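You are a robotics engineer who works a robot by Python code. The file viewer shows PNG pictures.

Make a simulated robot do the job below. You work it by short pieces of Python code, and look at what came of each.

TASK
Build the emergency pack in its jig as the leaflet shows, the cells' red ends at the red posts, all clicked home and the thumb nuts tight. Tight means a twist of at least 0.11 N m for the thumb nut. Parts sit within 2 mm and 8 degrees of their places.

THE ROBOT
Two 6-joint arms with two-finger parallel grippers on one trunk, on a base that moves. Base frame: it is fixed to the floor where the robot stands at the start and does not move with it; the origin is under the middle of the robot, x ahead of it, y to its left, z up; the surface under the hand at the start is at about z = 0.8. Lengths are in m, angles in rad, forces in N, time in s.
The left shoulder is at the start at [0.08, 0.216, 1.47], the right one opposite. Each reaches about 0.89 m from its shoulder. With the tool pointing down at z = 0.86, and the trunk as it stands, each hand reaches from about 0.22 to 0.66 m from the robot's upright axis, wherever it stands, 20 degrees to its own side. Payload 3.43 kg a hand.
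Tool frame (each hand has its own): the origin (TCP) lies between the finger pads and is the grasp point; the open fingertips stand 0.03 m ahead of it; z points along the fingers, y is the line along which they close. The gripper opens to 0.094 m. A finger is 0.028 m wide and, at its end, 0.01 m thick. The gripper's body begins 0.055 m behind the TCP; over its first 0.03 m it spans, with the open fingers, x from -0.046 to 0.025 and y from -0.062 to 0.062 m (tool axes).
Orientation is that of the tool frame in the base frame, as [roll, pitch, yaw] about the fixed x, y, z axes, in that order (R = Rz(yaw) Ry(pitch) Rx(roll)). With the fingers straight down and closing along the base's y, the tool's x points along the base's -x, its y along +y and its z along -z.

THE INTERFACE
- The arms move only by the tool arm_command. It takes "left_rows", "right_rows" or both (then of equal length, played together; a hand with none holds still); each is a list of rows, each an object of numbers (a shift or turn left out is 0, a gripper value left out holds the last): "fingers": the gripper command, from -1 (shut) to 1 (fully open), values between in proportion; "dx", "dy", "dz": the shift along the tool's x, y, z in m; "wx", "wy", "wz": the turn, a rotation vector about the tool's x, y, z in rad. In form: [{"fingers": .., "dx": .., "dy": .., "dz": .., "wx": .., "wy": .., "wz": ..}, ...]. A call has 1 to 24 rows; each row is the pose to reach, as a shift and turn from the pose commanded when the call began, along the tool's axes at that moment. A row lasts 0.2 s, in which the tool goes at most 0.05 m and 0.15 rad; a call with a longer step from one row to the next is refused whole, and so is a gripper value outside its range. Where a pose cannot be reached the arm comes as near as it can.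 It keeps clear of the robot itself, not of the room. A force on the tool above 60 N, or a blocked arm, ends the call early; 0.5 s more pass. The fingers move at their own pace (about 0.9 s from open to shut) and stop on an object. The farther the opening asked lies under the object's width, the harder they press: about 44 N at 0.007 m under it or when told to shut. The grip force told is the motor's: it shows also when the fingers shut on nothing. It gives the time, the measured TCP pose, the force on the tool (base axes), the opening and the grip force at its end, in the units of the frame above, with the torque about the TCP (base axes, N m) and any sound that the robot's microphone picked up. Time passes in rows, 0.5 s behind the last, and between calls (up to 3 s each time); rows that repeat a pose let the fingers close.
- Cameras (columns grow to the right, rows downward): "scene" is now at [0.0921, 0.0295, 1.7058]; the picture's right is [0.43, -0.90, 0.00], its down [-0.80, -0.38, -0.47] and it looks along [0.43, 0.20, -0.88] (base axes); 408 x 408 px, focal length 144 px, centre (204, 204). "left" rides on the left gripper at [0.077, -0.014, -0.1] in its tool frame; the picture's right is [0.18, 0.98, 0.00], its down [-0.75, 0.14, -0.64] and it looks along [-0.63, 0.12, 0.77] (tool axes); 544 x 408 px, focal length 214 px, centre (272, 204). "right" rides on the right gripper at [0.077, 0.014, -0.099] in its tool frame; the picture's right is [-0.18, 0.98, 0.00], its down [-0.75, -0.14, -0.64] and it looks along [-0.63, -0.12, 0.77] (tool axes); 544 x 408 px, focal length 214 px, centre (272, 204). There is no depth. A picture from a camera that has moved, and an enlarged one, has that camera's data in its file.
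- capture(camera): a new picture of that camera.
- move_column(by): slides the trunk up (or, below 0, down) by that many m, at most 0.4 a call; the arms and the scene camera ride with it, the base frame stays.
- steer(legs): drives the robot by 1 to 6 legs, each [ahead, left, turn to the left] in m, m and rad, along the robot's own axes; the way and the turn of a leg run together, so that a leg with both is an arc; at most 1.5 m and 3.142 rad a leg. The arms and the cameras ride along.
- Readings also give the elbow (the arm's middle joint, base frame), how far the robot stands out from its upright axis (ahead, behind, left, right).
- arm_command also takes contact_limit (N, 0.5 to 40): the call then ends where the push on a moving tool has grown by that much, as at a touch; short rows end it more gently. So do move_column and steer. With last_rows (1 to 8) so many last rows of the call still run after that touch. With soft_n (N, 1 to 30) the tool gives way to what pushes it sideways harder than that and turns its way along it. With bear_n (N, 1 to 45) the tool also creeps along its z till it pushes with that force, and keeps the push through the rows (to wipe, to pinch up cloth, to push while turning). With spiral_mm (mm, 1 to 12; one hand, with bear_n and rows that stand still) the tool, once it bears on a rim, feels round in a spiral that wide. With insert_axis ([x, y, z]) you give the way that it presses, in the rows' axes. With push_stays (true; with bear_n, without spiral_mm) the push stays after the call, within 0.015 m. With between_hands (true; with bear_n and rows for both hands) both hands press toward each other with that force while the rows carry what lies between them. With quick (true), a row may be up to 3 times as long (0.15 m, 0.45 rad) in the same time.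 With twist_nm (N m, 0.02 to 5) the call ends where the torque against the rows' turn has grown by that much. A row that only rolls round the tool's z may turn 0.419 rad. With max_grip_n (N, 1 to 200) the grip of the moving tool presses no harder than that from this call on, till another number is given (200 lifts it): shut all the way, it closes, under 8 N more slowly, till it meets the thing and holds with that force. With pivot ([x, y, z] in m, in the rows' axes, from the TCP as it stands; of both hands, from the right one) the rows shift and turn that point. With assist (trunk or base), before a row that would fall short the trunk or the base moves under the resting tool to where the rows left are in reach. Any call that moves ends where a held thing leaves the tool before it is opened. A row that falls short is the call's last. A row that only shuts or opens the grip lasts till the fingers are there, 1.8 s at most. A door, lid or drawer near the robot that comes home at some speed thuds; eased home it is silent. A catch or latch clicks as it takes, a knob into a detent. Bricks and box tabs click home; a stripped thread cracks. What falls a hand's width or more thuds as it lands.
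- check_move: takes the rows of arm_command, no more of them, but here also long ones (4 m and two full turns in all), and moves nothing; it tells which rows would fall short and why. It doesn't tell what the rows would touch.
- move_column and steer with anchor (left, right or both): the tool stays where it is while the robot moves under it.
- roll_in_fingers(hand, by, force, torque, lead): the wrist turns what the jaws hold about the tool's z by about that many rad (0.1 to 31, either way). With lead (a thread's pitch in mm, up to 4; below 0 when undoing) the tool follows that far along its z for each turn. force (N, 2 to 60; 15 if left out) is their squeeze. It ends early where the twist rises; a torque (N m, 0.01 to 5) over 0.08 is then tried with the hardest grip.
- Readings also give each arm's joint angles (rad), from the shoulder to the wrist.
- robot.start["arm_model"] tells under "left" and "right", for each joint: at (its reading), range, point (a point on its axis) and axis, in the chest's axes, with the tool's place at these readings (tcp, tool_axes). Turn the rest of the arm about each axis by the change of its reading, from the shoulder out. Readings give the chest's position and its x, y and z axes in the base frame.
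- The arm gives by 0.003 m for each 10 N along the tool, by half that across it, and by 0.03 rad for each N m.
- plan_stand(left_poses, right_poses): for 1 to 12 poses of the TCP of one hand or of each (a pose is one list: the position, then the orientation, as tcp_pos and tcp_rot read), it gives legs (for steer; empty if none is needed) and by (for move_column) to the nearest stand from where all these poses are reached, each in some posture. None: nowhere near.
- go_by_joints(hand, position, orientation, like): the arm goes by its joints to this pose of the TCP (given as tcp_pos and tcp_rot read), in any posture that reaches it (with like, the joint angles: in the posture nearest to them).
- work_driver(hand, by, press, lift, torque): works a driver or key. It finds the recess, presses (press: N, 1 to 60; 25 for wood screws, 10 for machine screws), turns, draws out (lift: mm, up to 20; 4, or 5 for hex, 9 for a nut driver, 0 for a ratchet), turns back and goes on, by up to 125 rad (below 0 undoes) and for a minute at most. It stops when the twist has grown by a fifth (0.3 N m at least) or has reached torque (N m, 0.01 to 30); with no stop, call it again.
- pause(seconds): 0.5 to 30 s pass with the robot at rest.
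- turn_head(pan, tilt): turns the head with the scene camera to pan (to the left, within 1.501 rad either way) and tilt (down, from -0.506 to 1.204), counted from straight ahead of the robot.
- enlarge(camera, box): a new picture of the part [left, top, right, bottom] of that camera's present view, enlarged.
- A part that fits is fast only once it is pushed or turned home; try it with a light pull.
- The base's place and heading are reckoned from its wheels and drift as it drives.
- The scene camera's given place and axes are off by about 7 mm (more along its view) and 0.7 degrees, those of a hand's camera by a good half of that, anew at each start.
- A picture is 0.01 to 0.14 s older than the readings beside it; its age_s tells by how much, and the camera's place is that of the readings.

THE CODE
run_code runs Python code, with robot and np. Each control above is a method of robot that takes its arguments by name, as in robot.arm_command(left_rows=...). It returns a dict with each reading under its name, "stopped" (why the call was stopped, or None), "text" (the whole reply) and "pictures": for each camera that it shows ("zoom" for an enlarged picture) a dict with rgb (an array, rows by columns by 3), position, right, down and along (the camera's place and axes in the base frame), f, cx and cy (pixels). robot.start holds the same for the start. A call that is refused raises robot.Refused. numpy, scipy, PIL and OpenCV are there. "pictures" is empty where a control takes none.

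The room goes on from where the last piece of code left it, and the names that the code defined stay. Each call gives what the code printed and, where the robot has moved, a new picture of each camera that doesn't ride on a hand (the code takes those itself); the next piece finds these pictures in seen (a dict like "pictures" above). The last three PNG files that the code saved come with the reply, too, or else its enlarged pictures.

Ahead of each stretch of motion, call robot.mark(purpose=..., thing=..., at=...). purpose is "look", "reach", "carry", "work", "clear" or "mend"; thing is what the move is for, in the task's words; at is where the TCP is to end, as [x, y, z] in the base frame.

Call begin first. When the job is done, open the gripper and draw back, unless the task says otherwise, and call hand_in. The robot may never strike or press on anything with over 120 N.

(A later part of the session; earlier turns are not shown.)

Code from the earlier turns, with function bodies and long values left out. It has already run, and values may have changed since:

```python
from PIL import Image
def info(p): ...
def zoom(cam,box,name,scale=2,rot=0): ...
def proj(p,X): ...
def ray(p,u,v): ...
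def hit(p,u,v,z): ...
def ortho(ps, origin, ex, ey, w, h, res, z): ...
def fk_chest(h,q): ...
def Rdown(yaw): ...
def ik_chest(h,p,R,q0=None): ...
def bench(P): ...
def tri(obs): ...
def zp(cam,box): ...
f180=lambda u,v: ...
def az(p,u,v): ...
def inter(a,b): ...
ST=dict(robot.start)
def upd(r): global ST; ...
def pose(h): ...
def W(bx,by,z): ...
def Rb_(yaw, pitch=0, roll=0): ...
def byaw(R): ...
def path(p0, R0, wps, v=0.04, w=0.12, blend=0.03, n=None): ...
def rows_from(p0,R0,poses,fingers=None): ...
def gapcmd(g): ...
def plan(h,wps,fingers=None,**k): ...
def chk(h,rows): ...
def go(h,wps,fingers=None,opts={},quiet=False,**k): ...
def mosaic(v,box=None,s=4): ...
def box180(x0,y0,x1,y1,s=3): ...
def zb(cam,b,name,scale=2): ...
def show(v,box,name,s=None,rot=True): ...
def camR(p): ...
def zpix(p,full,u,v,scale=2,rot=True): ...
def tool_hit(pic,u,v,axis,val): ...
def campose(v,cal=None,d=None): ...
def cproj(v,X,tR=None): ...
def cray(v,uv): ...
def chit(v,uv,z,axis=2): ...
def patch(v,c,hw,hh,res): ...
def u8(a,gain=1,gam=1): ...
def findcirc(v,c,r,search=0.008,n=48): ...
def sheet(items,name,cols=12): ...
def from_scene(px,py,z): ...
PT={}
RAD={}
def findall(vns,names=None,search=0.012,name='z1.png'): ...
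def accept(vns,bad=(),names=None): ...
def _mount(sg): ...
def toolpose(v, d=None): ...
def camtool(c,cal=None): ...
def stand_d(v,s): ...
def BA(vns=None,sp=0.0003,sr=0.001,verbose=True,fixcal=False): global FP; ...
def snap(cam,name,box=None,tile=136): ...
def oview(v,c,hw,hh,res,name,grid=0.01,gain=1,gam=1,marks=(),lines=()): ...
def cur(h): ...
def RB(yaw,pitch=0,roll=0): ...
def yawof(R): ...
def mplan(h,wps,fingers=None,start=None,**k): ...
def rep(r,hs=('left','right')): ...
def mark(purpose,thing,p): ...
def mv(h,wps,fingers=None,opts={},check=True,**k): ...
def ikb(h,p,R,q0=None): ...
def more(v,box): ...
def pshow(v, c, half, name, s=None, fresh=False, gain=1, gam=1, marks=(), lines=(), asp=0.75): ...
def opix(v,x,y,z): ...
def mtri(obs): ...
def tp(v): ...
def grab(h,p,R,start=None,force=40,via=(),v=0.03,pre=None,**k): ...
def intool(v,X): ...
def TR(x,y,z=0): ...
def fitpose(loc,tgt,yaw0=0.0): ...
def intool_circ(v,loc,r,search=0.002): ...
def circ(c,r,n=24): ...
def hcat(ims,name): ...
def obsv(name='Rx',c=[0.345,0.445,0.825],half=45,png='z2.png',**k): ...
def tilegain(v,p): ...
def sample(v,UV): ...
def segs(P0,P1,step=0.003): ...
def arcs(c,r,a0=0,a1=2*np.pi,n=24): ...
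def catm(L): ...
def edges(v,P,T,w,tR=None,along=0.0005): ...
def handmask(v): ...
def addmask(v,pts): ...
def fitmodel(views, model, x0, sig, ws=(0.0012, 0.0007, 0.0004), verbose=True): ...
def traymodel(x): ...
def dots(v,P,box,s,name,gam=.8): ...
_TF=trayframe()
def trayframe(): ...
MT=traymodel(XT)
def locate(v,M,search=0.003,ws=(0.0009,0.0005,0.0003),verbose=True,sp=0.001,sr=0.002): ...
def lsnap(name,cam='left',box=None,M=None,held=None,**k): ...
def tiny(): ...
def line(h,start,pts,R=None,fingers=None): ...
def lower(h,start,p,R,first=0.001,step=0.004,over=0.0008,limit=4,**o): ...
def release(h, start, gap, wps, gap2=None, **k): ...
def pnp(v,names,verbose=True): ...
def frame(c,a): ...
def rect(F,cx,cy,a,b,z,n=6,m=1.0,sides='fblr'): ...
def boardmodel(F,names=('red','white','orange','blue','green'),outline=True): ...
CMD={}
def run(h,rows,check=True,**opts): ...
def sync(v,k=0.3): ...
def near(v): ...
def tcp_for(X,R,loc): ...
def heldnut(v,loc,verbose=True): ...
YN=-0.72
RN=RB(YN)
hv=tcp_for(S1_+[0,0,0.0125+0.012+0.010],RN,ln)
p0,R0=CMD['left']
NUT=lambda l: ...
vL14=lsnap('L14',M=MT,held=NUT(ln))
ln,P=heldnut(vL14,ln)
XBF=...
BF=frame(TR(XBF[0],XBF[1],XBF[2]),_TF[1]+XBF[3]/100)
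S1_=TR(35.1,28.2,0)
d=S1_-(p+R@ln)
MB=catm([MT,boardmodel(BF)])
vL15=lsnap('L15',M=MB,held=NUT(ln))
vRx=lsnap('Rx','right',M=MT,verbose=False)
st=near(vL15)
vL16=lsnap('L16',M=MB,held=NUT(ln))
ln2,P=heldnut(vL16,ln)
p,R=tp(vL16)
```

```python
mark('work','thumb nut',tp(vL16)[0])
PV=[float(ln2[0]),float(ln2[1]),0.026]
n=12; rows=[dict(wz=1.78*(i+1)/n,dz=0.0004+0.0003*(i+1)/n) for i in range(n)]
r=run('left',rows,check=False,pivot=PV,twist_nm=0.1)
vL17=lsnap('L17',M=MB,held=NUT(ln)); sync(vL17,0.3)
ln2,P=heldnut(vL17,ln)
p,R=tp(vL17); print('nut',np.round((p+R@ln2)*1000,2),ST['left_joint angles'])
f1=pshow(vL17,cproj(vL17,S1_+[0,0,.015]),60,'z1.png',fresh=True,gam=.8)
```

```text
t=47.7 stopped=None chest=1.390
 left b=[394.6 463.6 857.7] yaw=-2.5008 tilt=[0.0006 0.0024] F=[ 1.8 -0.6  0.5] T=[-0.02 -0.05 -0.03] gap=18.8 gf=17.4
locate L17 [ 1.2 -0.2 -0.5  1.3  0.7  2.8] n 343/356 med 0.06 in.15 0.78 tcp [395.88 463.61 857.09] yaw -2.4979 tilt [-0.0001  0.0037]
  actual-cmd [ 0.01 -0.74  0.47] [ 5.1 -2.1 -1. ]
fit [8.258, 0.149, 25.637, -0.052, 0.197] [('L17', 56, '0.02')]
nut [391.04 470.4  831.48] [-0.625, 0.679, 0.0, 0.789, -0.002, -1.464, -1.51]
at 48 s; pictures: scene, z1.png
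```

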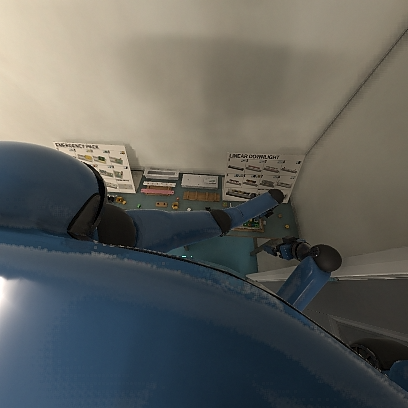

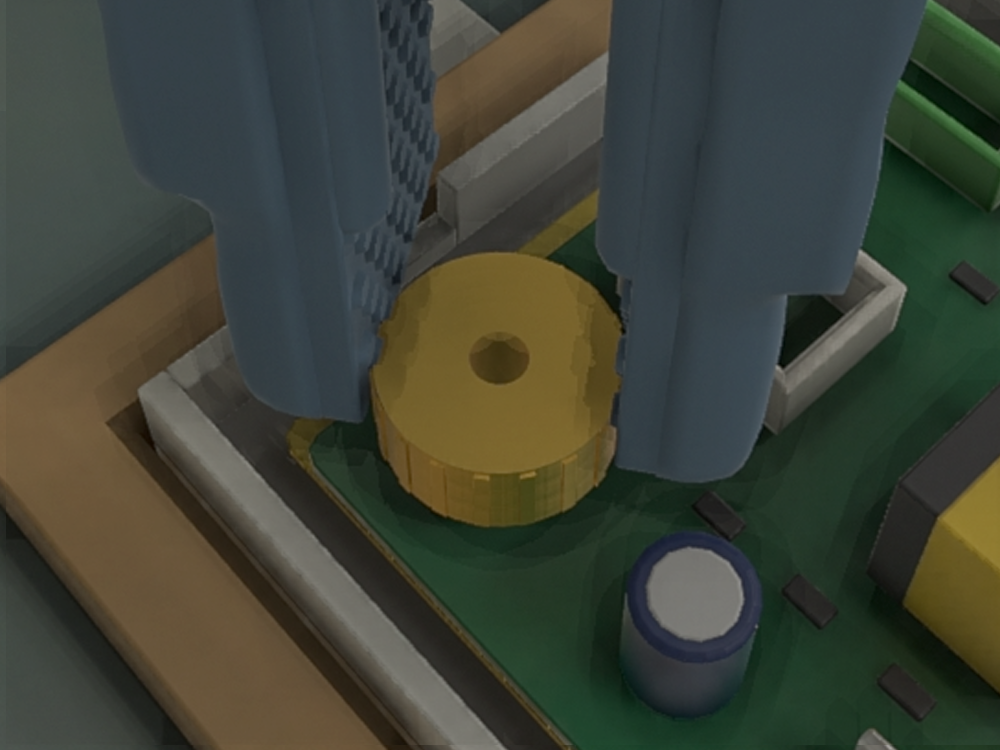

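```python
def strokes(h,A,n,pv,dz0=0.0,push=0.0005,gap=0.024,force=10,twist=0.09,shift=(0,0)):
    m=int(np.ceil(A/0.40))+(1 if A/np.ceil(A/0.40)>0.37 else 0); m=max(m,2)
    w=np.ones(m); w[-1]=0.55; s=np.cumsum(w)/w.sum()
    if A*s[0]>0.419: s=(np.arange(m)+1)/m
    rows=[]; z=0.0; sx,sy=0,0
    for k in range(n):
        rows.append(dict(fingers=gapcmd(gap),wz=0.0,dz=z,dx=sx,dy=sy))
        z0=z; z=dz0; sx,sy=shift
        rows+=[dict(wz=float(-A*a),dz=z,dx=sx,dy=sy) for a in s]
        rows.append(dict(fingers=-1.0,wz=-A,dz=z,dx=sx,dy=sy))
        z=dz0+push
        rows+=[dict(wz=float(-A*(1-a)),dz=z,dx=sx,dy=sy) for a in s]
    o=dict(pivot=pv,max_grip_n=force)
    if twist: o['twist_nm']=twist
    try: return run(h,rows,check=False,**o)
    except robot.Refused as e:
        print('refused:',e); return run(h,rows,check=False,quick=True,**o)
def nutcheck(name,ln,M,h='left',png=None,k=0.3):
    v=lsnap(name,h,M=M,held=NUT(ln),verbose=False); sync(v,k)
    l,P=heldnut(v,ln,verbose=False); p,R=tp(v)
    print('tcp',np.round(p*1000,2),'yaw %.3f'%yawof(R),'nut',np.round((p+R@l)*1000,2),'in tool',np.round(l*1000,2))
    if png: pshow(v,cproj(v,p+R@l),50,png,fresh=True,gam=.8)
    else: tiny()
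    return v,l
t0=ST['t']
r=strokes('left',1.78,2,[0.0082,0.0002,0.026],dz0=0.0016)
vL18,ln=nutcheck('L18',ln2-[0,0,.002],MB,png='z1.png')
```

```text
refused: row 2 steps farther than a row can; nothing moved
t=55.0 stopped=None chest=1.390
 left b=[394.7 464.1 854.8] yaw=-2.5018 tilt=[-0.001 -0.002] F=[ 0.7 -0.5  1. ] T=[0. 0. 0.] gap=19.4 gf=6.7
  actual-cmd [-0.67 -0.31  0.21] [ 0.5 -1.3 -2.9]
tcp [395.2  463.82 854.87] yaw -2.500 nut [390.58 470.35 831.14] in tool [ 7.98  0.2  23.73]
at 55 s; pictures: scene, z1.png
```

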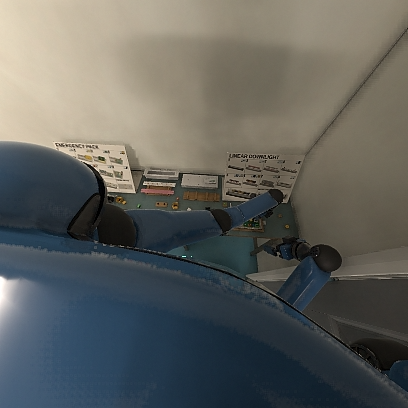

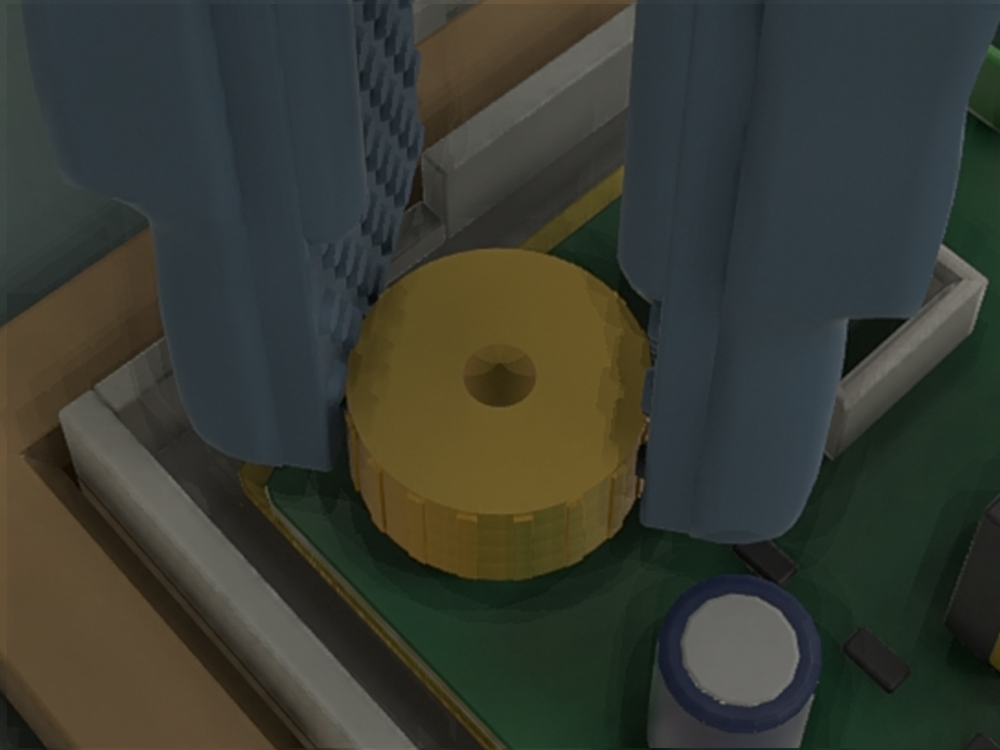

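```python
def strokes(h,A,n,pv,dz0=-0.0004,push=0.0004,gap=0.024,force=10,twist=0.09,shift=(0,0)):
    m=max(2,int(np.ceil(A/0.44+0.45))); w=np.ones(m); w[-1]=0.55; s=np.cumsum(w)/w.sum()
    rows=[]; z=0.0; sx,sy=0,0
    for k in range(n):
        rows.append(dict(fingers=gapcmd(gap),wz=0.0,dz=z,dx=sx,dy=sy))
        z=dz0; sx,sy=shift
        rows+=[dict(wz=float(-A*a),dz=z,dx=sx,dy=sy) for a in s]
        rows.append(dict(fingers=-1.0,wz=-A,dz=z,dx=sx,dy=sy))
        z=dz0+push
        rows+=[dict(wz=float(-A*(1-a)),dz=z,dx=sx,dy=sy) for a in s]
    o=dict(pivot=pv,max_grip_n=force)
    if twist: o['twist_nm']=twist
    return run(h,rows,check=False,quick=True,**o)
for i in range(2):
    r=strokes('left',1.78,2,[0.0081,0.0002,0.026])
    vL19,ln=nutcheck('L19',ln,MB)
    if r['stopped']: break
```

```text
t=62.3 stopped=None chest=1.390
 left b=[394.7 464.6 853.9] yaw=-2.5076 tilt=[-0.0005  0.0027] F=[0.3 1.1 1.6] T=[0.   0.04 0.05] gap=19.2 gf=6.2
  actual-cmd [-0.47 -0.45 -0.31] [ 4.6 -0.9 -9.2]
tcp [395.2  463.58 854.41] yaw -2.507 nut [390.59 470.31 830.84] in tool [ 8.05  0.2  23.61]
t=68.7 stopped=None chest=1.390
 left b=[393.4 464.  854.4] yaw=-2.5008 tilt=[-0.0011  0.0023] F=[-0.6 -0.3  0.8] T=[ 0.    0.01 -0.01] gap=19.2 gf=7.1
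  actual-cmd [ 0.49 -0.11  0.33] [2.4 0.1 1.7]
tcp [396.02 463.79 854.96] yaw -2.499 nut [391.2  470.53 830.53] in tool [ 8.19  0.14 24.46]
at 69 s; pictures: scene, t.png
```

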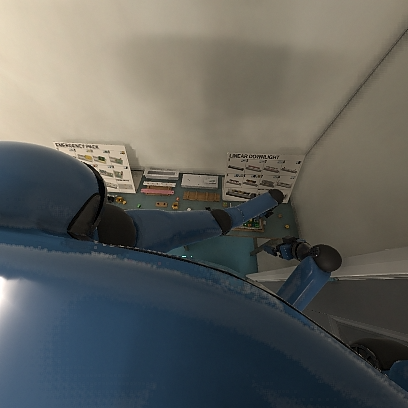

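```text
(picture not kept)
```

```python
zprev=0.83053
for i in range(3):
    r=strokes('left',1.78,2,[0.0081,0.0002,0.026])
    vL19,ln=nutcheck('L19',ln,MB)
    p,R=tp(vL19); z=(p+R@ln)[2]
    if r['stopped'] or z>zprev-0.0001: break
    zprev=z
```

```text
t=75.6 stopped=None chest=1.390
 left b=[393.5 464.1 855. ] yaw=-2.5037 tilt=[-0.0017 -0.0009] F=[-0.4  1.1  1. ] T=[0.02 0.03 0.04] gap=18.9 gf=11.2
  actual-cmd [-0.11  0.43  0.1 ] [-4.8  0.2 -0. ]
tcp [395.57 464.3  854.83] yaw -2.500 nut [391.13 470.4  829.78] in tool [ 7.57  0.15 25.04]
t=82.0 stopped=None chest=1.390
 left b=[394.4 464.8 853.8] yaw=-2.5013 tilt=[-0.0041  0.0011] F=[-0.5  0.5  1.2] T=[-0.01  0.03  0.02] gap=19.4 gf=7.3
  actual-cmd [ 0.57  0.01 -0.38] [-0.6  5.6 -0.4]
tcp [396.21 464.01 854.38] yaw -2.501 nut [391.53 470.36 829.27] in tool [ 7.79  0.17 25.15]
t=89.0 stopped=None chest=1.390
 left b=[394.7 464.6 855.2] yaw=-2.5000 tilt=[-0.0027  0.0008] F=[-1.1 -1.   2. ] T=[-0.03  0.01  0.05] gap=19.2 gf=6.8
  actual-cmd [-0.55  0.37  0.03] [ 1.6 -1.   1.8]
tcp [395.26 464.37 854.67] yaw -2.499 nut [390.92 470.48 829.45] in tool [ 7.42  0.19 25.25]
at 89 s; pictures: scene, t.png
```

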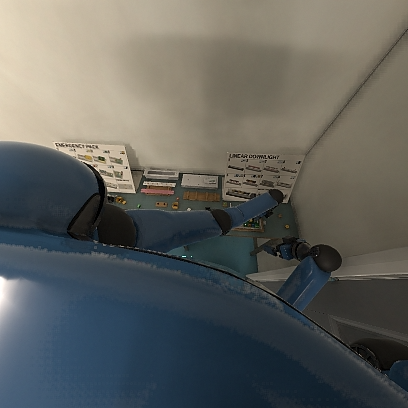

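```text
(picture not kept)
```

```python
for i in range(2):
    r=strokes('left',1.78,2,[0.0079,0.0002,0.026])
    vL19,ln=nutcheck('L19',ln,MB)
    p,R=tp(vL19); z=(p+R@ln)[2]
    if r['stopped'] or bench(r['left_torque'])[2]>0.06 or z<0.8289: break
```

```text
t=96.4 stopped=None chest=1.390
 left b=[394.  465.4 854.9] yaw=-2.5046 tilt=[-0.0005 -0.0016] F=[ 0.3 -0.7  0.6] T=[-0.03  0.   -0.01] gap=19.2 gf=11.3
  actual-cmd [-0.44  0.29  0.42] [-1.6 -1.4 -0.6]
tcp [395.2  464.41 855.07] yaw -2.501 nut [390.75 470.6  829.54] in tool [ 7.62  0.16 25.54]
t=104.3 stopped=None chest=1.390
 left b=[395.3 464.3 853.2] yaw=-2.5008 tilt=[-0.0014 -0.0012] F=[-0.2 -0.7  1.9] T=[-0.03  0.    0.06] gap=19.4 gf=8.0
  actual-cmd [-0.26  0.05 -0.18] [ 0.6 -1.2  2.3]
tcp [395.26 464.25 854.6 ] yaw -2.498 nut [390.98 470.31 828.9 ] in tool [ 7.38  0.21 25.71]
at 104 s; pictures: scene, t.png
```

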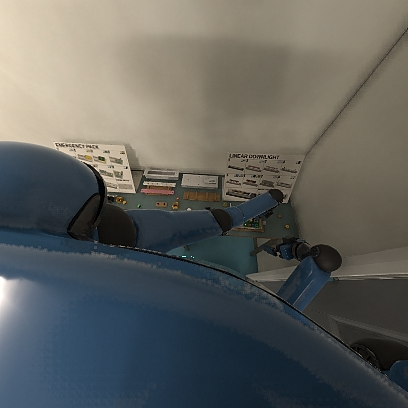

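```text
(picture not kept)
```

```python
def regrip(h,A,pv,force,gap=0.024,dz=-0.0003,shift=(0,0)):
    m=max(2,int(np.ceil(A/0.44+0.45))); w=np.ones(m); w[-1]=0.55; s=np.cumsum(w)/w.sum()
    rows=[dict(fingers=gapcmd(gap))]+[dict(wz=float(-A*a),dz=dz,dx=shift[0],dy=shift[1]) for a in s]
    rows+=[dict(rows[-1]),dict(rows[-1],fingers=-1.0),dict(rows[-1])]
    return run(h,rows,check=False,quick=True,pivot=pv,max_grip_n=force)
def axtorque(r,h,pv):
    p,R=CMD[h]; F=bench(r[h+'_force']); T=bench(r[h+'_torque']); return (T-np.cross(R@np.array(pv),F))[2]
def slowturn(h,A,pv,twist,step=0.06,push=0.0003):
    n=min(24,int(np.ceil(A/step)))
    r=run(h,[dict(wz=A*(i+1)/n,dz=push) for i in range(n)],check=False,pivot=pv,twist_nm=twist)
    print('  torque about the axis %.3f'%axtorque(r,h,pv)); return r
PV=[0.0077,0.0002,0.026]
r=regrip('left',1.45,PV,20); print(axtorque(r,'left',PV))
va=snap('left','La',[0,0,0,0]); a=pshow(va,(272,178),30,None,s=9,fresh=True,gam=.7)
r=slowturn('left',1.45,PV,0.13)
vb=snap('left','Lb',[0,0,0,0]); b=pshow(vb,(272,178),30,None,s=9,fresh=True,gam=.7)
vL19,ln=nutcheck('L19',ln,MB)
hcat([a.img,b.img],'z1.png')
```

```text
t=107.0 stopped=None chest=1.390
 left b=[396.5 474.4 854.4] yaw=-1.0507 tilt=[-0.0012 -0.0012] F=[ 0.  -0.2  0.6] T=[ 0.   -0.02  0.01] gap=19.0 gf=17.2
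0.008403768026222058
t=111.9 stopped=stopped in row 17 (left hand): the torque grew by the amount asked; the commanded pose is now the measured one chest=1.390
 left b=[396.7 467.4 855.1] yaw=-1.9592 tilt=[-0.0035  0.0039] F=[-0.3  0.9 -0.3] T=[ 0.07 -0.02 -0.1 ] gap=18.5 gf=20.3
  >> stopped in row 17 (left hand): the torque grew by the amount asked; the commanded pose is now the measured one
  (CMD reset)
  torque about the axis -0.095
  actual-cmd [ 1.08  0.3  -0.4 ] [-2.3  0.2 -0.4]
tcp [397.77 467.66 854.67] yaw -1.960 nut [391.3  470.55 828.74] in tool [ 6.98  0.22 25.96]
at 112 s; pictures: scene, t.png, z1.png
```

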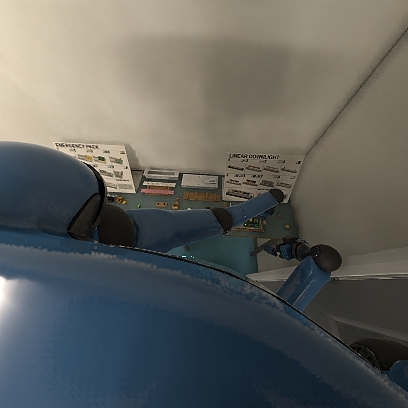

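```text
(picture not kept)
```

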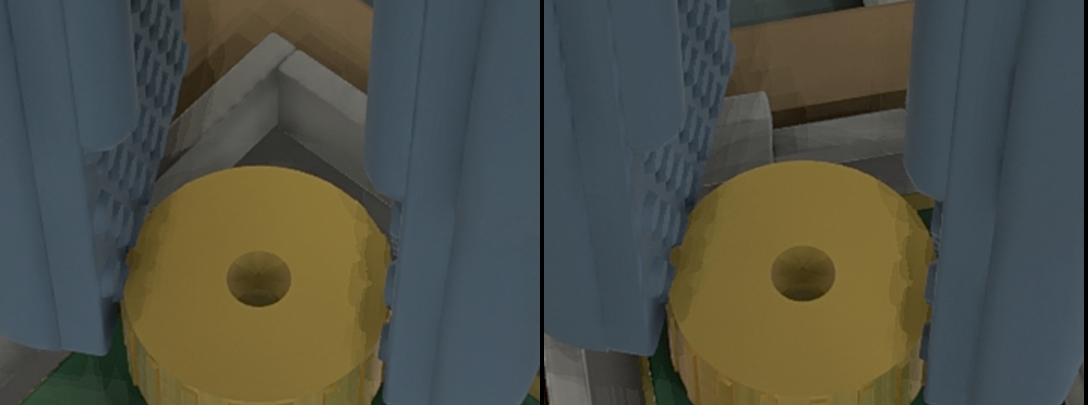

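```python
def nudge(h,a,pv):
    r=run(h,[dict(wz=a/2),dict(wz=a),dict(wz=a),dict(wz=a),dict(wz=a)],check=False,pivot=pv)
    T=axtorque(r,h,pv); print('  torque about the axis %.3f'%T,'q7',r[h+'_joint angles'][6]); return T,r
PV=[0.0072,0.0002,0.026]
print(ST['left_joint angles'][6])
T,r=nudge('left',0.03,PV); print(r['text']); tiny()
```

```text
-0.972
t=113.0 stopped=None chest=1.390
 left b=[398.1 466.8 854.5] yaw=-1.9842 tilt=[-0.003   0.0049] F=[-0.5 -0.1  2.8] T=[-0.    0.02  0.03] gap=18.5 gf=20.6
  torque about the axis 0.028 q7 -0.993
t: 113.0
left_tcp_pos: [0.5785, -0.2031, 0.8542]
left_tcp_rot: [3.14, -0.006, 1.524]
left_force: [-0.3, 0.4, 2.8]
left_mean force: [-0.16, 0.1, 1.76]
left_torque: [0.02, 0.01, 0.03]
left_finger_gap: 0.0185
left_gripper_force: 20.6
left_joint angles: [-0.623, 0.707, 0.0, 0.728, -0.005, -1.436, -0.993]
left_elbow: [0.3269, -0.0269, 1.1394]
right_tcp_pos: [0.3935, -0.2869, 0.9898]
right_tcp_rot: [3.138, 0.417, -2.374]
right_force: [0.5, -0.2, 0.6]
right_mean force: [0.05, 0.1, -0.04]
right_torque: [0.0, 0.01, -0.02]
right_finger_gap: 0.0939
right_gripper_force: 0.1
right_joint angles: [0.201, -0.26, 0.0, 2.426, 0.363, -1.901, -0.803]
right_elbow: [0.0559, -0.2906, 1.0299]
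left joints allow a turn about the tool's z of: [1.92, -4.014]
trunk travel left (down, up): [-0.721, 0.119]
robot x, y, heading: [0.0302, -0.0822, 0.002]
stands out: [0.599, 0.368, 0.358, 0.359]
chest position: [0.033, -0.0851, 1.3898]
chest axes: [[1.0, -0.0002, 0.0], [0.0002, 1.0, 0.0], [0.0, 0.0, 1.0]]
head pan, tilt: [0.443, 1.079]
at 113 s; pictures: scene, t.png
```

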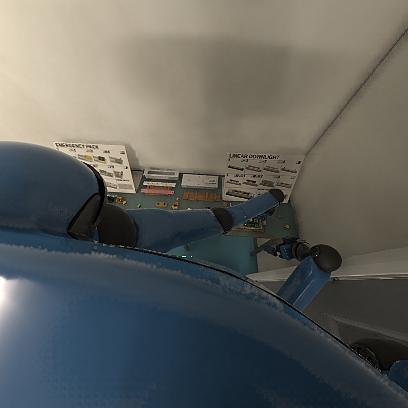

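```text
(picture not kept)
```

```python
for i in range(4):
    T,r=nudge('left',0.035,PV)
    if T>0.15: break
tiny()
```

```text
t=114.1 stopped=None chest=1.390
 left b=[397.6 466.8 854.1] yaw=-2.0180 tilt=[-0.0039  0.0012] F=[-1.6 -0.   3.2] T=[0.02 0.02 0.07] gap=18.5 gf=20.6
  torque about the axis 0.064 q7 -1.028
t=115.2 stopped=None chest=1.390
 left b=[396.9 467.  854. ] yaw=-2.0518 tilt=[-0.0069  0.002 ] F=[-1.4 -0.1  3.3] T=[-0.01  0.04  0.  ] gap=18.5 gf=20.9
  torque about the axis -0.006 q7 -1.065
t=116.3 stopped=None chest=1.390
 left b=[396.5 466.7 853.6] yaw=-2.0893 tilt=[-0.0035  0.0041] F=[-0.3 -1.4  2.6] T=[-0.01 -0.02  0.06] gap=18.5 gf=21.0
  torque about the axis 0.050 q7 -1.1
t=117.4 stopped=None chest=1.390
 left b=[396.7 466.1 854.6] yaw=-2.1241 tilt=[-0.0046  0.003 ] F=[-1.5 -0.3  3.1] T=[-0.04  0.04  0.05] gap=18.5 gf=20.6
  torque about the axis 0.042 q7 -1.136
at 117 s; pictures: scene, t.png
```

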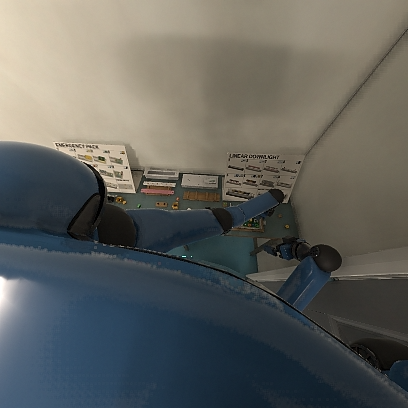

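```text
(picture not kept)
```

```python
def knurl(v,l,r=0.0103):
    t,R=camtool(v['cam']); a=np.radians(np.linspace(70,-70,1120)); z=np.linspace(-.0005,.0095,90)
    A,Z=np.meshgrid(a,z); X=np.stack([l[0]+r*np.cos(A),l[1]+r*np.sin(A),l[2]+Z],-1); Y=(X-t)@R
    uv=np.array([272,204])+214.47*Y[...,:2]/Y[...,2:]; im=sample(v,uv); return im
def vcat(ims,name):
    S=Image.new('RGB',(max(i.width for i in ims),sum(i.height+4 for i in ims))); y=0
    for i in ims: S.paste(i,(0,y)); y+=i.height+4
    S.save(name)
def kn(v,l):
    im=knurl(v,l); return Image.fromarray(u8(im,200/np.percentile(im,98)))
def qsnap(name,h='left'):
    v=snap(h,name,[0,0,0,0]); handmask(v); more(v,[227,135,317,203]); return v
vc=qsnap('Lc'); handmask(va); handmask(vb)
ims=[]
for v in (va,vb,vc):
    l,_=heldnut(v,ln); ims.append(kn(v,l))
vcat(ims,'z1.png')
```

```text
fit [7.185, 0.192, 26.388, 0.076, 0.374] [('La', 56, '0.01')]
fit [6.886, 0.238, 26.135, 0.098, -0.064] [('Lb', 58, '0.02')]
fit [7.028, 0.193, 25.98, 0.087, -0.098] [('Lc', 56, '0.02')]
at 117 s; pictures: z1.png
```

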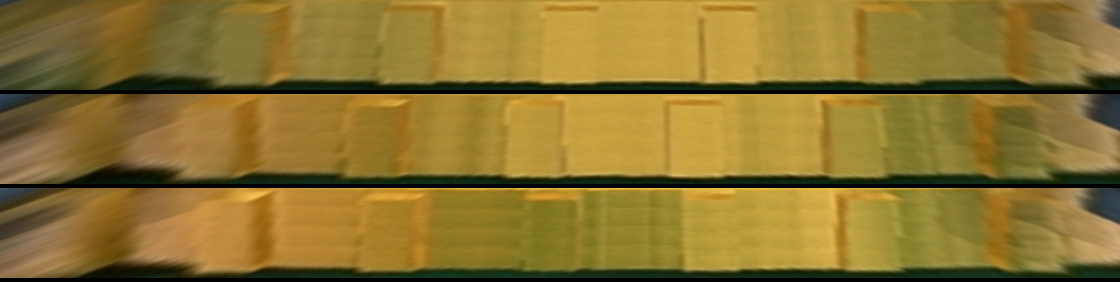

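```python
r=slowturn('left',0.36,PV,0.16,step=0.02,push=0)
vd=qsnap('Ld'); l,_=heldnut(vd,ln); ims=ims[-1:]+[kn(vd,l)]; vcat(ims,'z1.png')
```

```text
t=124.0 stopped=None chest=1.390
 left b=[395.  465.6 854.3] yaw=-2.4727 tilt=[-0.001  -0.0003] F=[ 0.5  1.  -0.1] T=[-0.06 -0.02  0.1 ] gap=18.9 gf=21.3
  torque about the axis 0.107
fit [7.049, 0.194, 25.877, -0.041, 0.326] [('Ld', 58, '0.02')]
at 124 s; pictures: scene, z1.png
```

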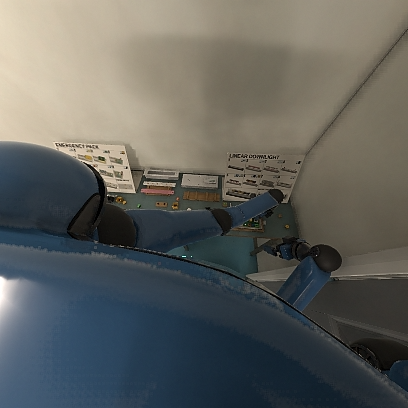

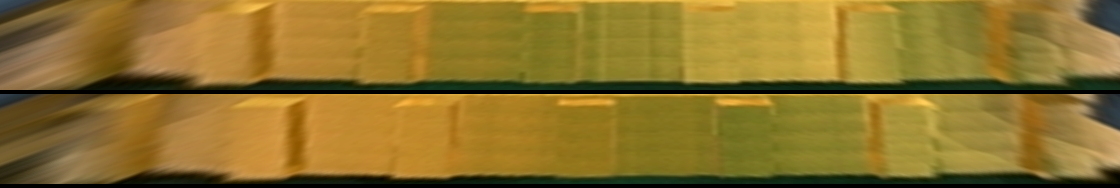

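```python
PV=[0.0071,0.0002,0.026]
r=regrip('left',0.6,PV,35,dz=0)
ve=qsnap('Le'); l,_=heldnut(ve,ln); ims=[kn(ve,l)]
r=slowturn('left',0.30,PV,0.24,step=0.04,push=0)
vf=qsnap('Lf'); l,_=heldnut(vf,ln); ims+=[kn(vf,l)]; vcat(ims,'z1.png')
```

```text
t=127.6 stopped=None chest=1.390
 left b=[398.  468.7 855.1] yaw=-1.8840 tilt=[-0.0025  0.0034] F=[ 0.2 -0.2 -0.1] T=[-0.   -0.06  0.02] gap=18.6 gf=33.1
fit [7.051, 0.185, 26.458, 0.0, 0.178] [('Le', 56, '0.02')]
t=130.6 stopped=None chest=1.390
 left b=[395.9 466.9 855.5] yaw=-2.1756 tilt=[-0.0037  0.0027] F=[-1.  -1.3  2.3] T=[0.02 0.02 0.17] gap=18.6 gf=32.9
  torque about the axis 0.158
fit [7.066, 0.177, 26.424, 0.054, 0.179] [('Lf', 56, '0.02')]
at 131 s; pictures: scene, z1.png
```

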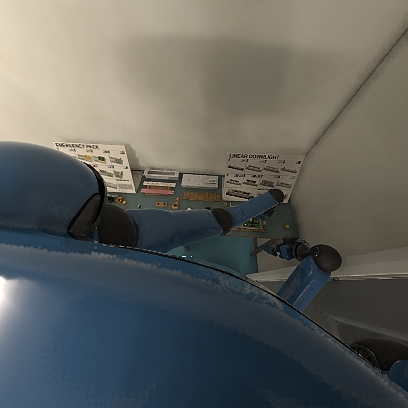

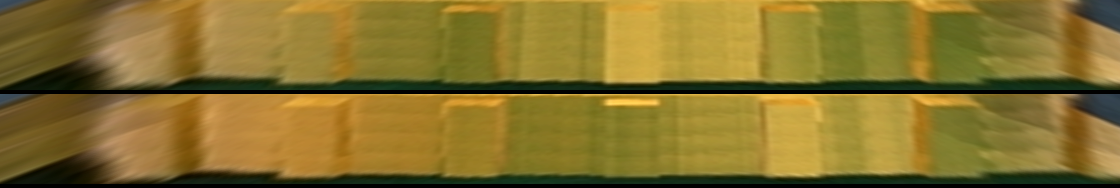

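```python
PT['nB']=np.array([-0.44314,0.51465,0.8133])
RN=RB(-1.45); EN=0.0065
gN=tcp_for(PT['nB'],RN,[EN,0,0.025])
mark('reach','thumb nut',gN)
p0,R0=CMD['left']
r=release('left',(p0,R0),0.025,[(p0+[0,0,0.06],R0),(np.array([0.0,0.48,0.925]),RB(-1.7)),(gN+[0.03,0,0.075],RN),(gN+[0,0,0.03],RN)],gap2=0.032,blend=0.025,v=0.047)
vL20=lsnap('L20')
show(vL20,[0,0,544,270],'z1.png',2.4)
findall(('L20',),['nB','pk0','pk1','ls0','ls1','led0','led1','led3','led5'],search=0.003,name='z2.png')
```

```text
t=136.1 stopped=None chest=1.390
 left b=[-436.3  512.   866.4] yaw=-1.4492 tilt=[0.0012 0.0041] F=[ 0.6 -0.9  0. ] T=[-0.01  0.   -0.01] gap=31.6 gf=0.0
z1.png L20 [0, 0, 544, 270] s=2.400 (1305, 648)
at 136 s; pictures: scene, z1.png, z2.png
```

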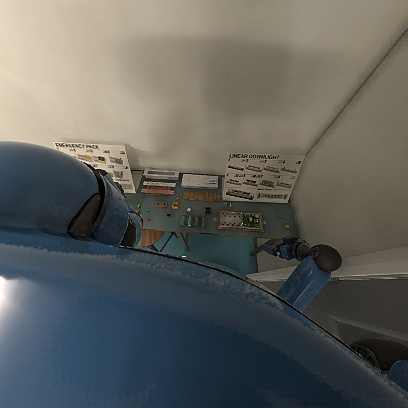

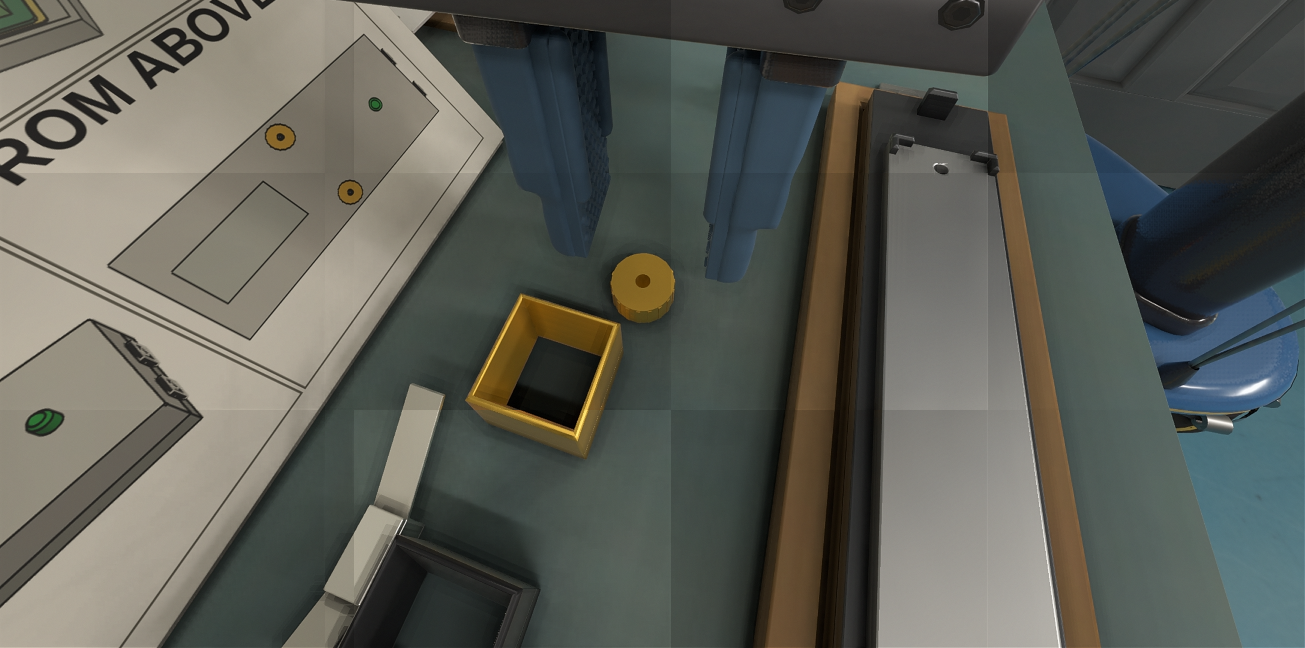

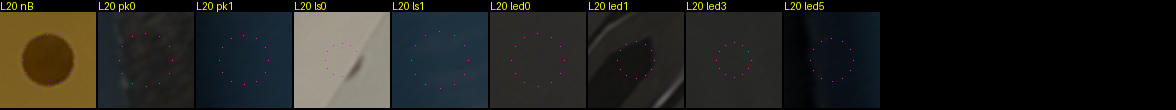

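```python
def seenut(v,X):
    o=findcirc(v,X,.0023,.004); x=fitmodel([v],lambda x:catm([arcs(np.array(x)/1000,.0101,n=60),arcs(np.array(x)/1000,.00235,n=16)]),list(o['X']*1000),[1,1,1],ws=(.0008,.0004,.0003))
    return x/1000
X=seenut(vL20,PT['nB']); p,R=tp(vL20); print(np.round(p*1000,1),np.round(CMD['left'][0]*1000,1))
def relstart(v,Xseen,Xtrue):
    # true hand place, given where a mapped thing is seen
    p,R=tp(v); return p+np.array(Xtrue)-np.array(Xseen),CMD[v['cam']][1]
st=relstart(vL20,X,PT['nB']); print(np.round(st[0]*1000,1))
RAD.pop('nB')
r=grab('left',gN,st[1],start=st,force=20,v=0.02)
vL21=qsnap('L21'); ln,P=heldnut(vL21,[EN,0,.025])
f1=pshow(vL21,cproj(vL21,P.mean(0)),40,'z1.png',s=8,marks=P[::2])
```

```text
fit [-442.593, 514.03, 812.874] [('L20', 75, '0.02')]
[-436.3  512.   866.4] [-436.7  515.4  868.3]
[-436.9  512.7  866.8]
t=138.2 stopped=None chest=1.390
 left b=[-435.9  514.6  837.9] yaw=-1.4483 tilt=[-0.0019  0.0024] F=[0.1 0.1 0.4] T=[-0.02 -0.    0.01] gap=18.7 gf=16.8
fit [6.695, 0.22, 24.829, 0.235, 0.023] [('L21', 58, '0.02')]
at 138 s; pictures: scene, z1.png
```

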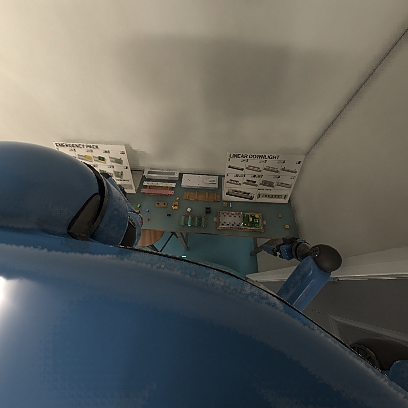

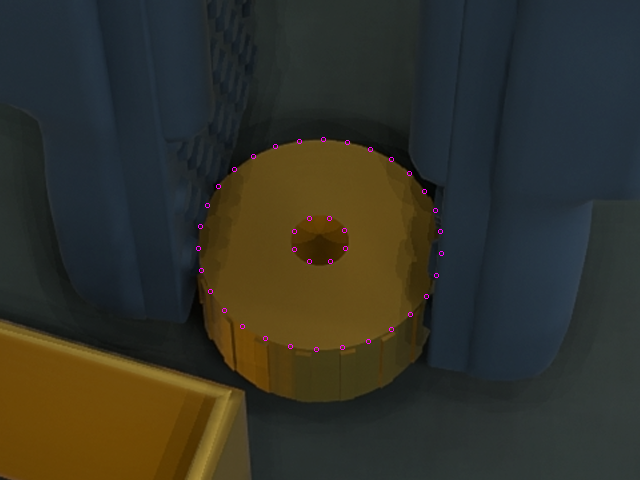

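```python
S0_=TR(-35,-27.9,0); RN=RB(-1.36)
hv=tcp_for(S0_+[0,0,0.0112+0.012+0.008],RN,ln)
mark('carry','thumb nut',hv-[0,0,.014])
p0,R0=CMD['left']
r=mv('left',[(p0+[0.003,0,0.07],R0),(hv+[-0.01,0,0.055],RN),(hv+[0,0,0.025],RN),(hv,RN)],start=CMD['left'],blend=0.018,v=0.047)
vL22=lsnap('L22',M=MB,held=NUT(ln)); sync(vL22)
ln,P=heldnut(vL22,ln)
p,R=tp(vL22); print('nut',np.round((p+R@ln)*1000,2),np.round(S0_*1000,2))
vRx=lsnap('Rx','right',M=MT)
f1=pshow(vL22,cproj(vL22,S0_+[0,0,.015]),55,'z1.png',fresh=True,marks=[S0_+[0,0,.0024]],gam=.8)
f2=pshow(vRx,cproj(vRx,S0_+[0,0,.015]),25,'z2.png',fresh=True,marks=[S0_+[0,0,.0024]],gam=.8)
```

```text
t=142.9 stopped=None chest=1.390
 left b=[327.5 416.2 870.8] yaw=-1.3588 tilt=[0.0002 0.0028] F=[-0.8  0.6 -0.2] T=[ 0.01 -0.   -0.02] gap=18.7 gf=16.2
locate L22 [ 0.6 -1.  -0.8  2.1  1.4  2.8] n 279/292 med 0.05 in.15 0.82 tcp [327.9  415.54 869.99] yaw -1.3560 tilt [-0.0012  0.0049]
  actual-cmd [ 0.71 -0.35 -0.29] [4.9 1.2 4. ]
fit [6.751, 0.187, 24.636, -0.016, 0.264] [('L22', 58, '0.03')]
nut [321.24 414.4  845.35] [320.6  414.7  814.25]
locate Rx [ 1.5 -0.1 -0.9 -0.1 -1.2  1.1] n 340/360 med 0.10 in.15 0.64 tcp [410.24 265.1  989.49] yaw 0.4016 tilt [-0.1612  0.3721]
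at 143 s; pictures: scene, z1.png, z2.png
```

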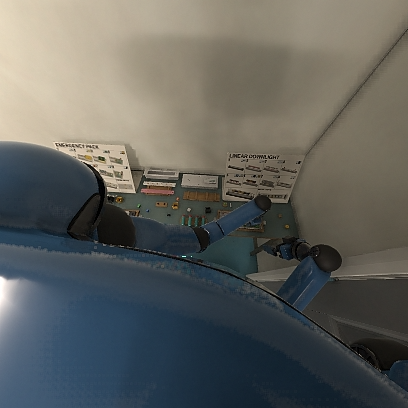

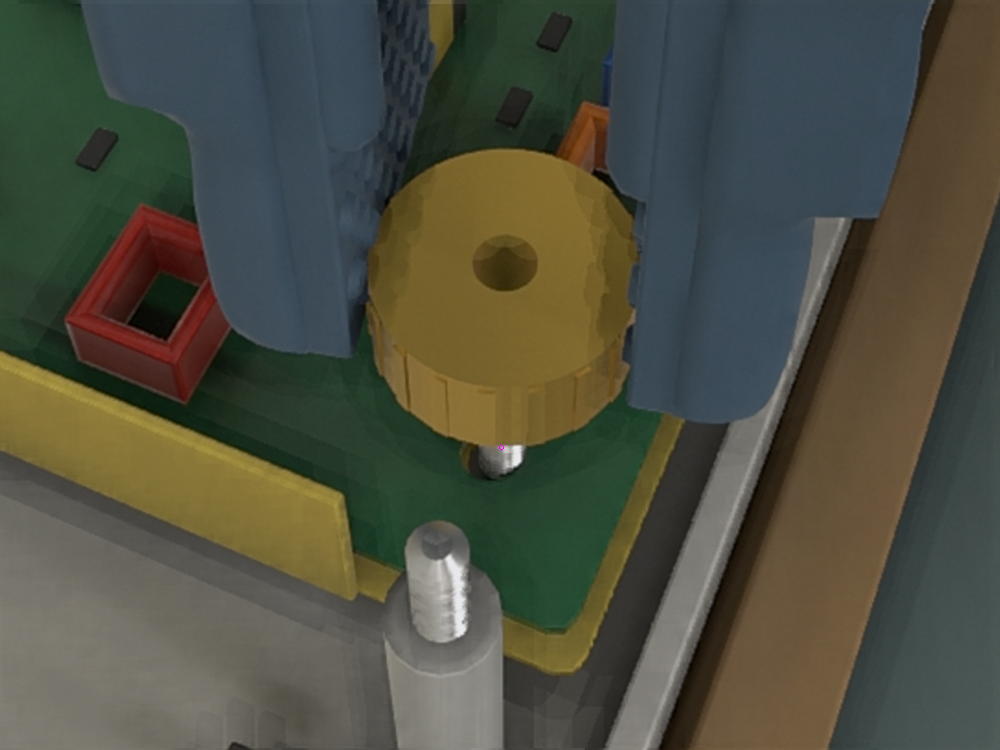

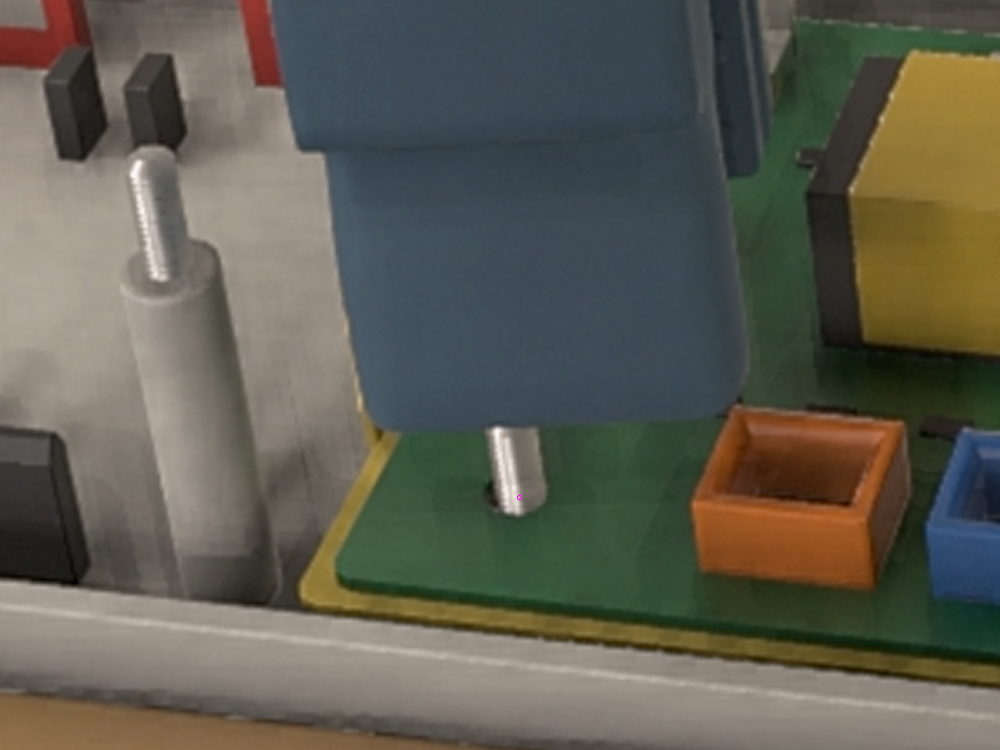

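```python
XBF=fitmodel([vL22,vRx],lambda x:boardmodel(frame(TR(x[0],x[1],x[2]),_TF[1]+x[3]/100)),XBF,[1,1,1,1],ws=(.0008,.0005,.0003))
BF=frame(TR(XBF[0],XBF[1],XBF[2]),_TF[1]+XBF[3]/100); MB=catm([MT,boardmodel(BF)])
p,R=tp(vL22); d=S0_-(p+R@ln); d[2]=0; st=near(vL22)
r=run('left',line('left',st,[p+d-[0,0,z] for z in (0.002,0.005,0.008,0.011,0.0125,0.0135,0.0143,0.015,0.0157,0.0164)]),contact_limit=2.5)
vL23,ln=nutcheck('L23',ln,MB,k=1)
p,R=tp(vL23)
if (p+R@ln)[2]<0.8322:
    mark('work','thumb nut',p)
    PV=[float(ln[0]),0.0002,0.025]; A=-(-2.29-yawof(R)); n=7
    r=run('left',[dict(wz=A*(i+1)/n,dz=0.0003+0.0002*(i+1)/n) for i in range(n)],check=False,pivot=PV,twist_nm=0.12)
    vL24,ln=nutcheck('L24',ln,MB,png='z1.png')
```

```text
fit [-0.304, 0.401, 2.563, -0.781] [('L22', 60, '0.11'), ('Rx', 175, '0.09')]
t=145.3 stopped=stopped in row 10 (left hand): the force on the tool changed by as much as was asked; the commanded pose now lies on the row's line, as far along as the tool got chest=1.390
 left b=[327.5 416.3 857.2] yaw=-1.3579 tilt=[-0.0006  0.0019] F=[-0.5 -0.9  1. ] T=[-0.01  0.01  0.03] gap=18.7 gf=16.1
  >> stopped in row 10 (left hand): the force on the tool changed by as much as was asked; the commanded pose now lies on the row's line, as far along as the tool got
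  (CMD reset)
  actual-cmd [ 0.03 -0.46 -0.7 ] [-0.6 -1.   0.7]
tcp [327.53 415.86 856.51] yaw -1.357 nut [320.78 414.66 832.03] in tool [ 6.87  0.23 24.48]
t=147.0 stopped=None chest=1.390
 left b=[324.9 410.3 856.8] yaw=-2.2881 tilt=[0.0016 0.0016] F=[-0.6  0.7  1. ] T=[ 0.    0.   -0.02] gap=18.7 gf=17.2
  actual-cmd [-0.99 -0.11  0.17] [ 1.6 -2.6  4.1]
tcp [324.82 409.81 856.17] yaw -2.286 nut [319.97 414.44 831.44] in tool [ 6.71  0.21 24.73]
at 147 s; pictures: scene, t.png, z1.png
```

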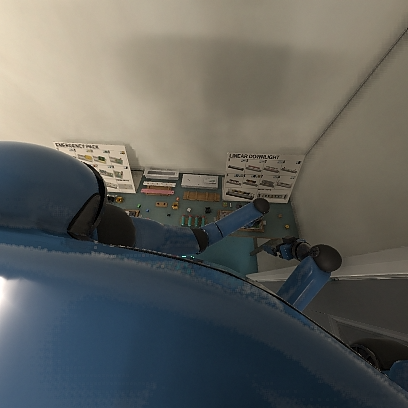

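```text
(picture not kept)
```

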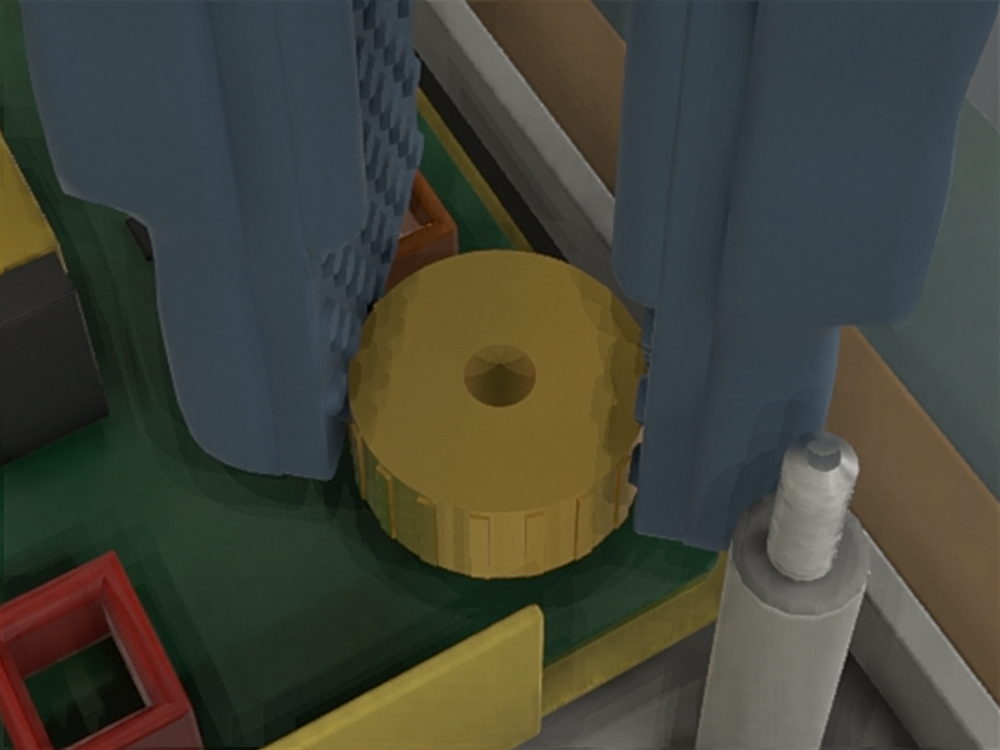

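```python
PV=[0.0068,0.0002,0.025]
r=strokes('left',0.95,3,PV,dz0=0.0011,twist=0.1)
vL24,ln=nutcheck('L24',ln-[0,0,.0012],MB)
for i in range(3):
    if r['stopped']: break
    r=strokes('left',0.95,3,PV,twist=0.1)
    vL24,ln=nutcheck('L24',ln,MB)
```

```text
t=156.2 stopped=None chest=1.390
 left b=[324.1 410.2 853.4] yaw=-2.2917 tilt=[-0.001  -0.0002] F=[-0.6  0.7  1.1] T=[ 0.02 -0.01  0.01] gap=18.9 gf=11.8
  actual-cmd [ 0.18  0.63 -0.31] [-5.   3.3 -2.8]
tcp [325.69 410.52 854.24] yaw -2.292 nut [321.4  414.48 831.01] in tool [ 5.86  0.23 23.23]
t=165.3 stopped=None chest=1.390
 left b=[323.9 410.9 854.9] yaw=-2.2909 tilt=[ 0.0061 -0.0002] F=[-0.1  0.3  0.1] T=[ 0.05 -0.02  0.  ] gap=19.2 gf=11.9
  actual-cmd [ 0.11  0.04 -0.41] [-3.8 -4.1  0.5]
tcp [325.68 410.12 854.05] yaw -2.289 nut [320.91 414.6  830.6 ] in tool [ 6.67  0.23 23.41]
t=174.5 stopped=None chest=1.390
 left b=[325.4 410.2 853.7] yaw=-2.2893 tilt=[ 0.0003 -0.0021] F=[ 1.4 -0.9  0. ] T=[-0.02  0.05 -0.01] gap=18.9 gf=11.1
  actual-cmd [0.34 0.3  0.27] [-5.1  2.7  0.4]
tcp [325.94 410.39 854.6 ] yaw -2.289 nut [321.35 414.54 830.43] in tool [ 6.27  0.24 24.15]
t=182.5 stopped=None chest=1.390
 left b=[325.6 410.  853.7] yaw=-2.2916 tilt=[0.     0.0014] F=[ 0.7 -0.4  0.7] T=[ 0.04  0.02 -0.01] gap=18.9 gf=11.8
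  actual-cmd [0.03 0.03 0.4 ] [ 1.8  2.2 -1.7]
tcp [325.74 410.21 854.82] yaw -2.291 nut [321.09 414.52 830.38] in tool [ 6.31  0.21 24.44]
at 183 s; pictures: scene, t.png
```

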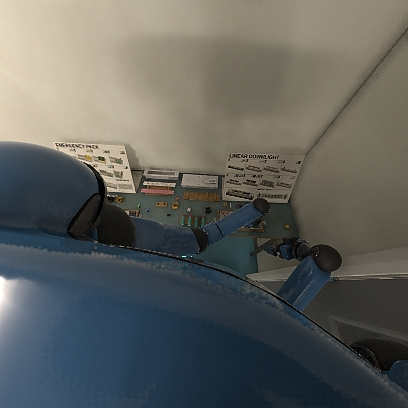

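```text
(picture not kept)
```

```python
for i in range(6):
    r=strokes('left',0.95,3,PV,twist=0.1)
    vL24,ln=nutcheck('L24',ln,MB); p,R=tp(vL24)
    if r['stopped'] or axtorque(r,'left',PV)>0.075 or (p+R@ln)[2]<0.8287: break
```

```text
t=190.3 stopped=None chest=1.390
 left b=[325.  410.2 853.8] yaw=-2.2931 tilt=[0.0003 0.002 ] F=[-0.6  2.9  1.6] T=[ 0.04  0.07 -0.02] gap=18.9 gf=12.0
  actual-cmd [-0.31  0.43 -0.31] [ 2.2  1.3 -3.7]
tcp [325.41 410.62 854.22] yaw -2.294 nut [321.45 414.42 829.58] in tool [ 5.46  0.25 24.65]
t=199.3 stopped=None chest=1.390
 left b=[325.5 410.2 853.7] yaw=-2.2916 tilt=[0.0044 0.0001] F=[-2.6  2.3  0.6] T=[0.09 0.02 0.02] gap=18.9 gf=6.5
  actual-cmd [-0.15  0.16 -0.07] [-0.9 -1.3 -2.1]
tcp [325.48 410.48 854.37] yaw -2.293 nut [321.34 414.44 829.38] in tool [ 5.77  0.26 24.98]
t=207.7 stopped=None chest=1.390
 left b=[325.3 409.5 853.3] yaw=-2.2892 tilt=[0.0003 0.0005] F=[ 0.  -1.8  0.5] T=[-0.02  0.01  0.01] gap=19.0 gf=11.9
  actual-cmd [ 0.43 -0.09 -0.06] [0.3 1.5 3.3]
tcp [326.01 410.28 854.36] yaw -2.288 nut [321.5  414.47 829.  ] in tool [ 6.15  0.24 25.36]
t=215.3 stopped=None chest=1.390
 left b=[325.3 410.5 853.5] yaw=-2.2850 tilt=[ 0.0037 -0.0003] F=[-1.4  0.5  1.6] T=[0.09 0.03 0.07] gap=19.0 gf=12.1
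  actual-cmd [-0.2   0.29 -0.07] [-0.5 -1.4  7.1]
tcp [325.51 410.63 854.33] yaw -2.283 nut [321.38 414.48 828.84] in tool [ 5.69  0.23 25.48]
t=224.3 stopped=None chest=1.390
 left b=[324.6 411.  854.2] yaw=-2.2833 tilt=[ 0.0053 -0.0004] F=[0.5 0.9 0.5] T=[ 0.05 -0.02  0.05] gap=19.5 gf=10.2
  actual-cmd [ 0.33 -0.29 -0.2 ] [-0.5 -3.   6.4]
tcp [325.98 410.14 854.18] yaw -2.282 nut [321.36 414.45 828.73] in tool [ 6.4   0.25 25.44]
t=232.9 stopped=None chest=1.390
 left b=[323.8 410.8 854.4] yaw=-2.2852 tilt=[0.0003 0.0002] F=[-0.4 -0.8 -0.4] T=[ 0.01 -0.   -0.01] gap=19.5 gf=6.8
  actual-cmd [ 0.18 -0.24 -0.18] [0.4 1.7 0.9]
tcp [325.93 410.1  854.14] yaw -2.286 nut [321.12 414.51 828.58] in tool [ 6.53  0.22 25.55]
at 233 s; pictures: scene, t.png
```

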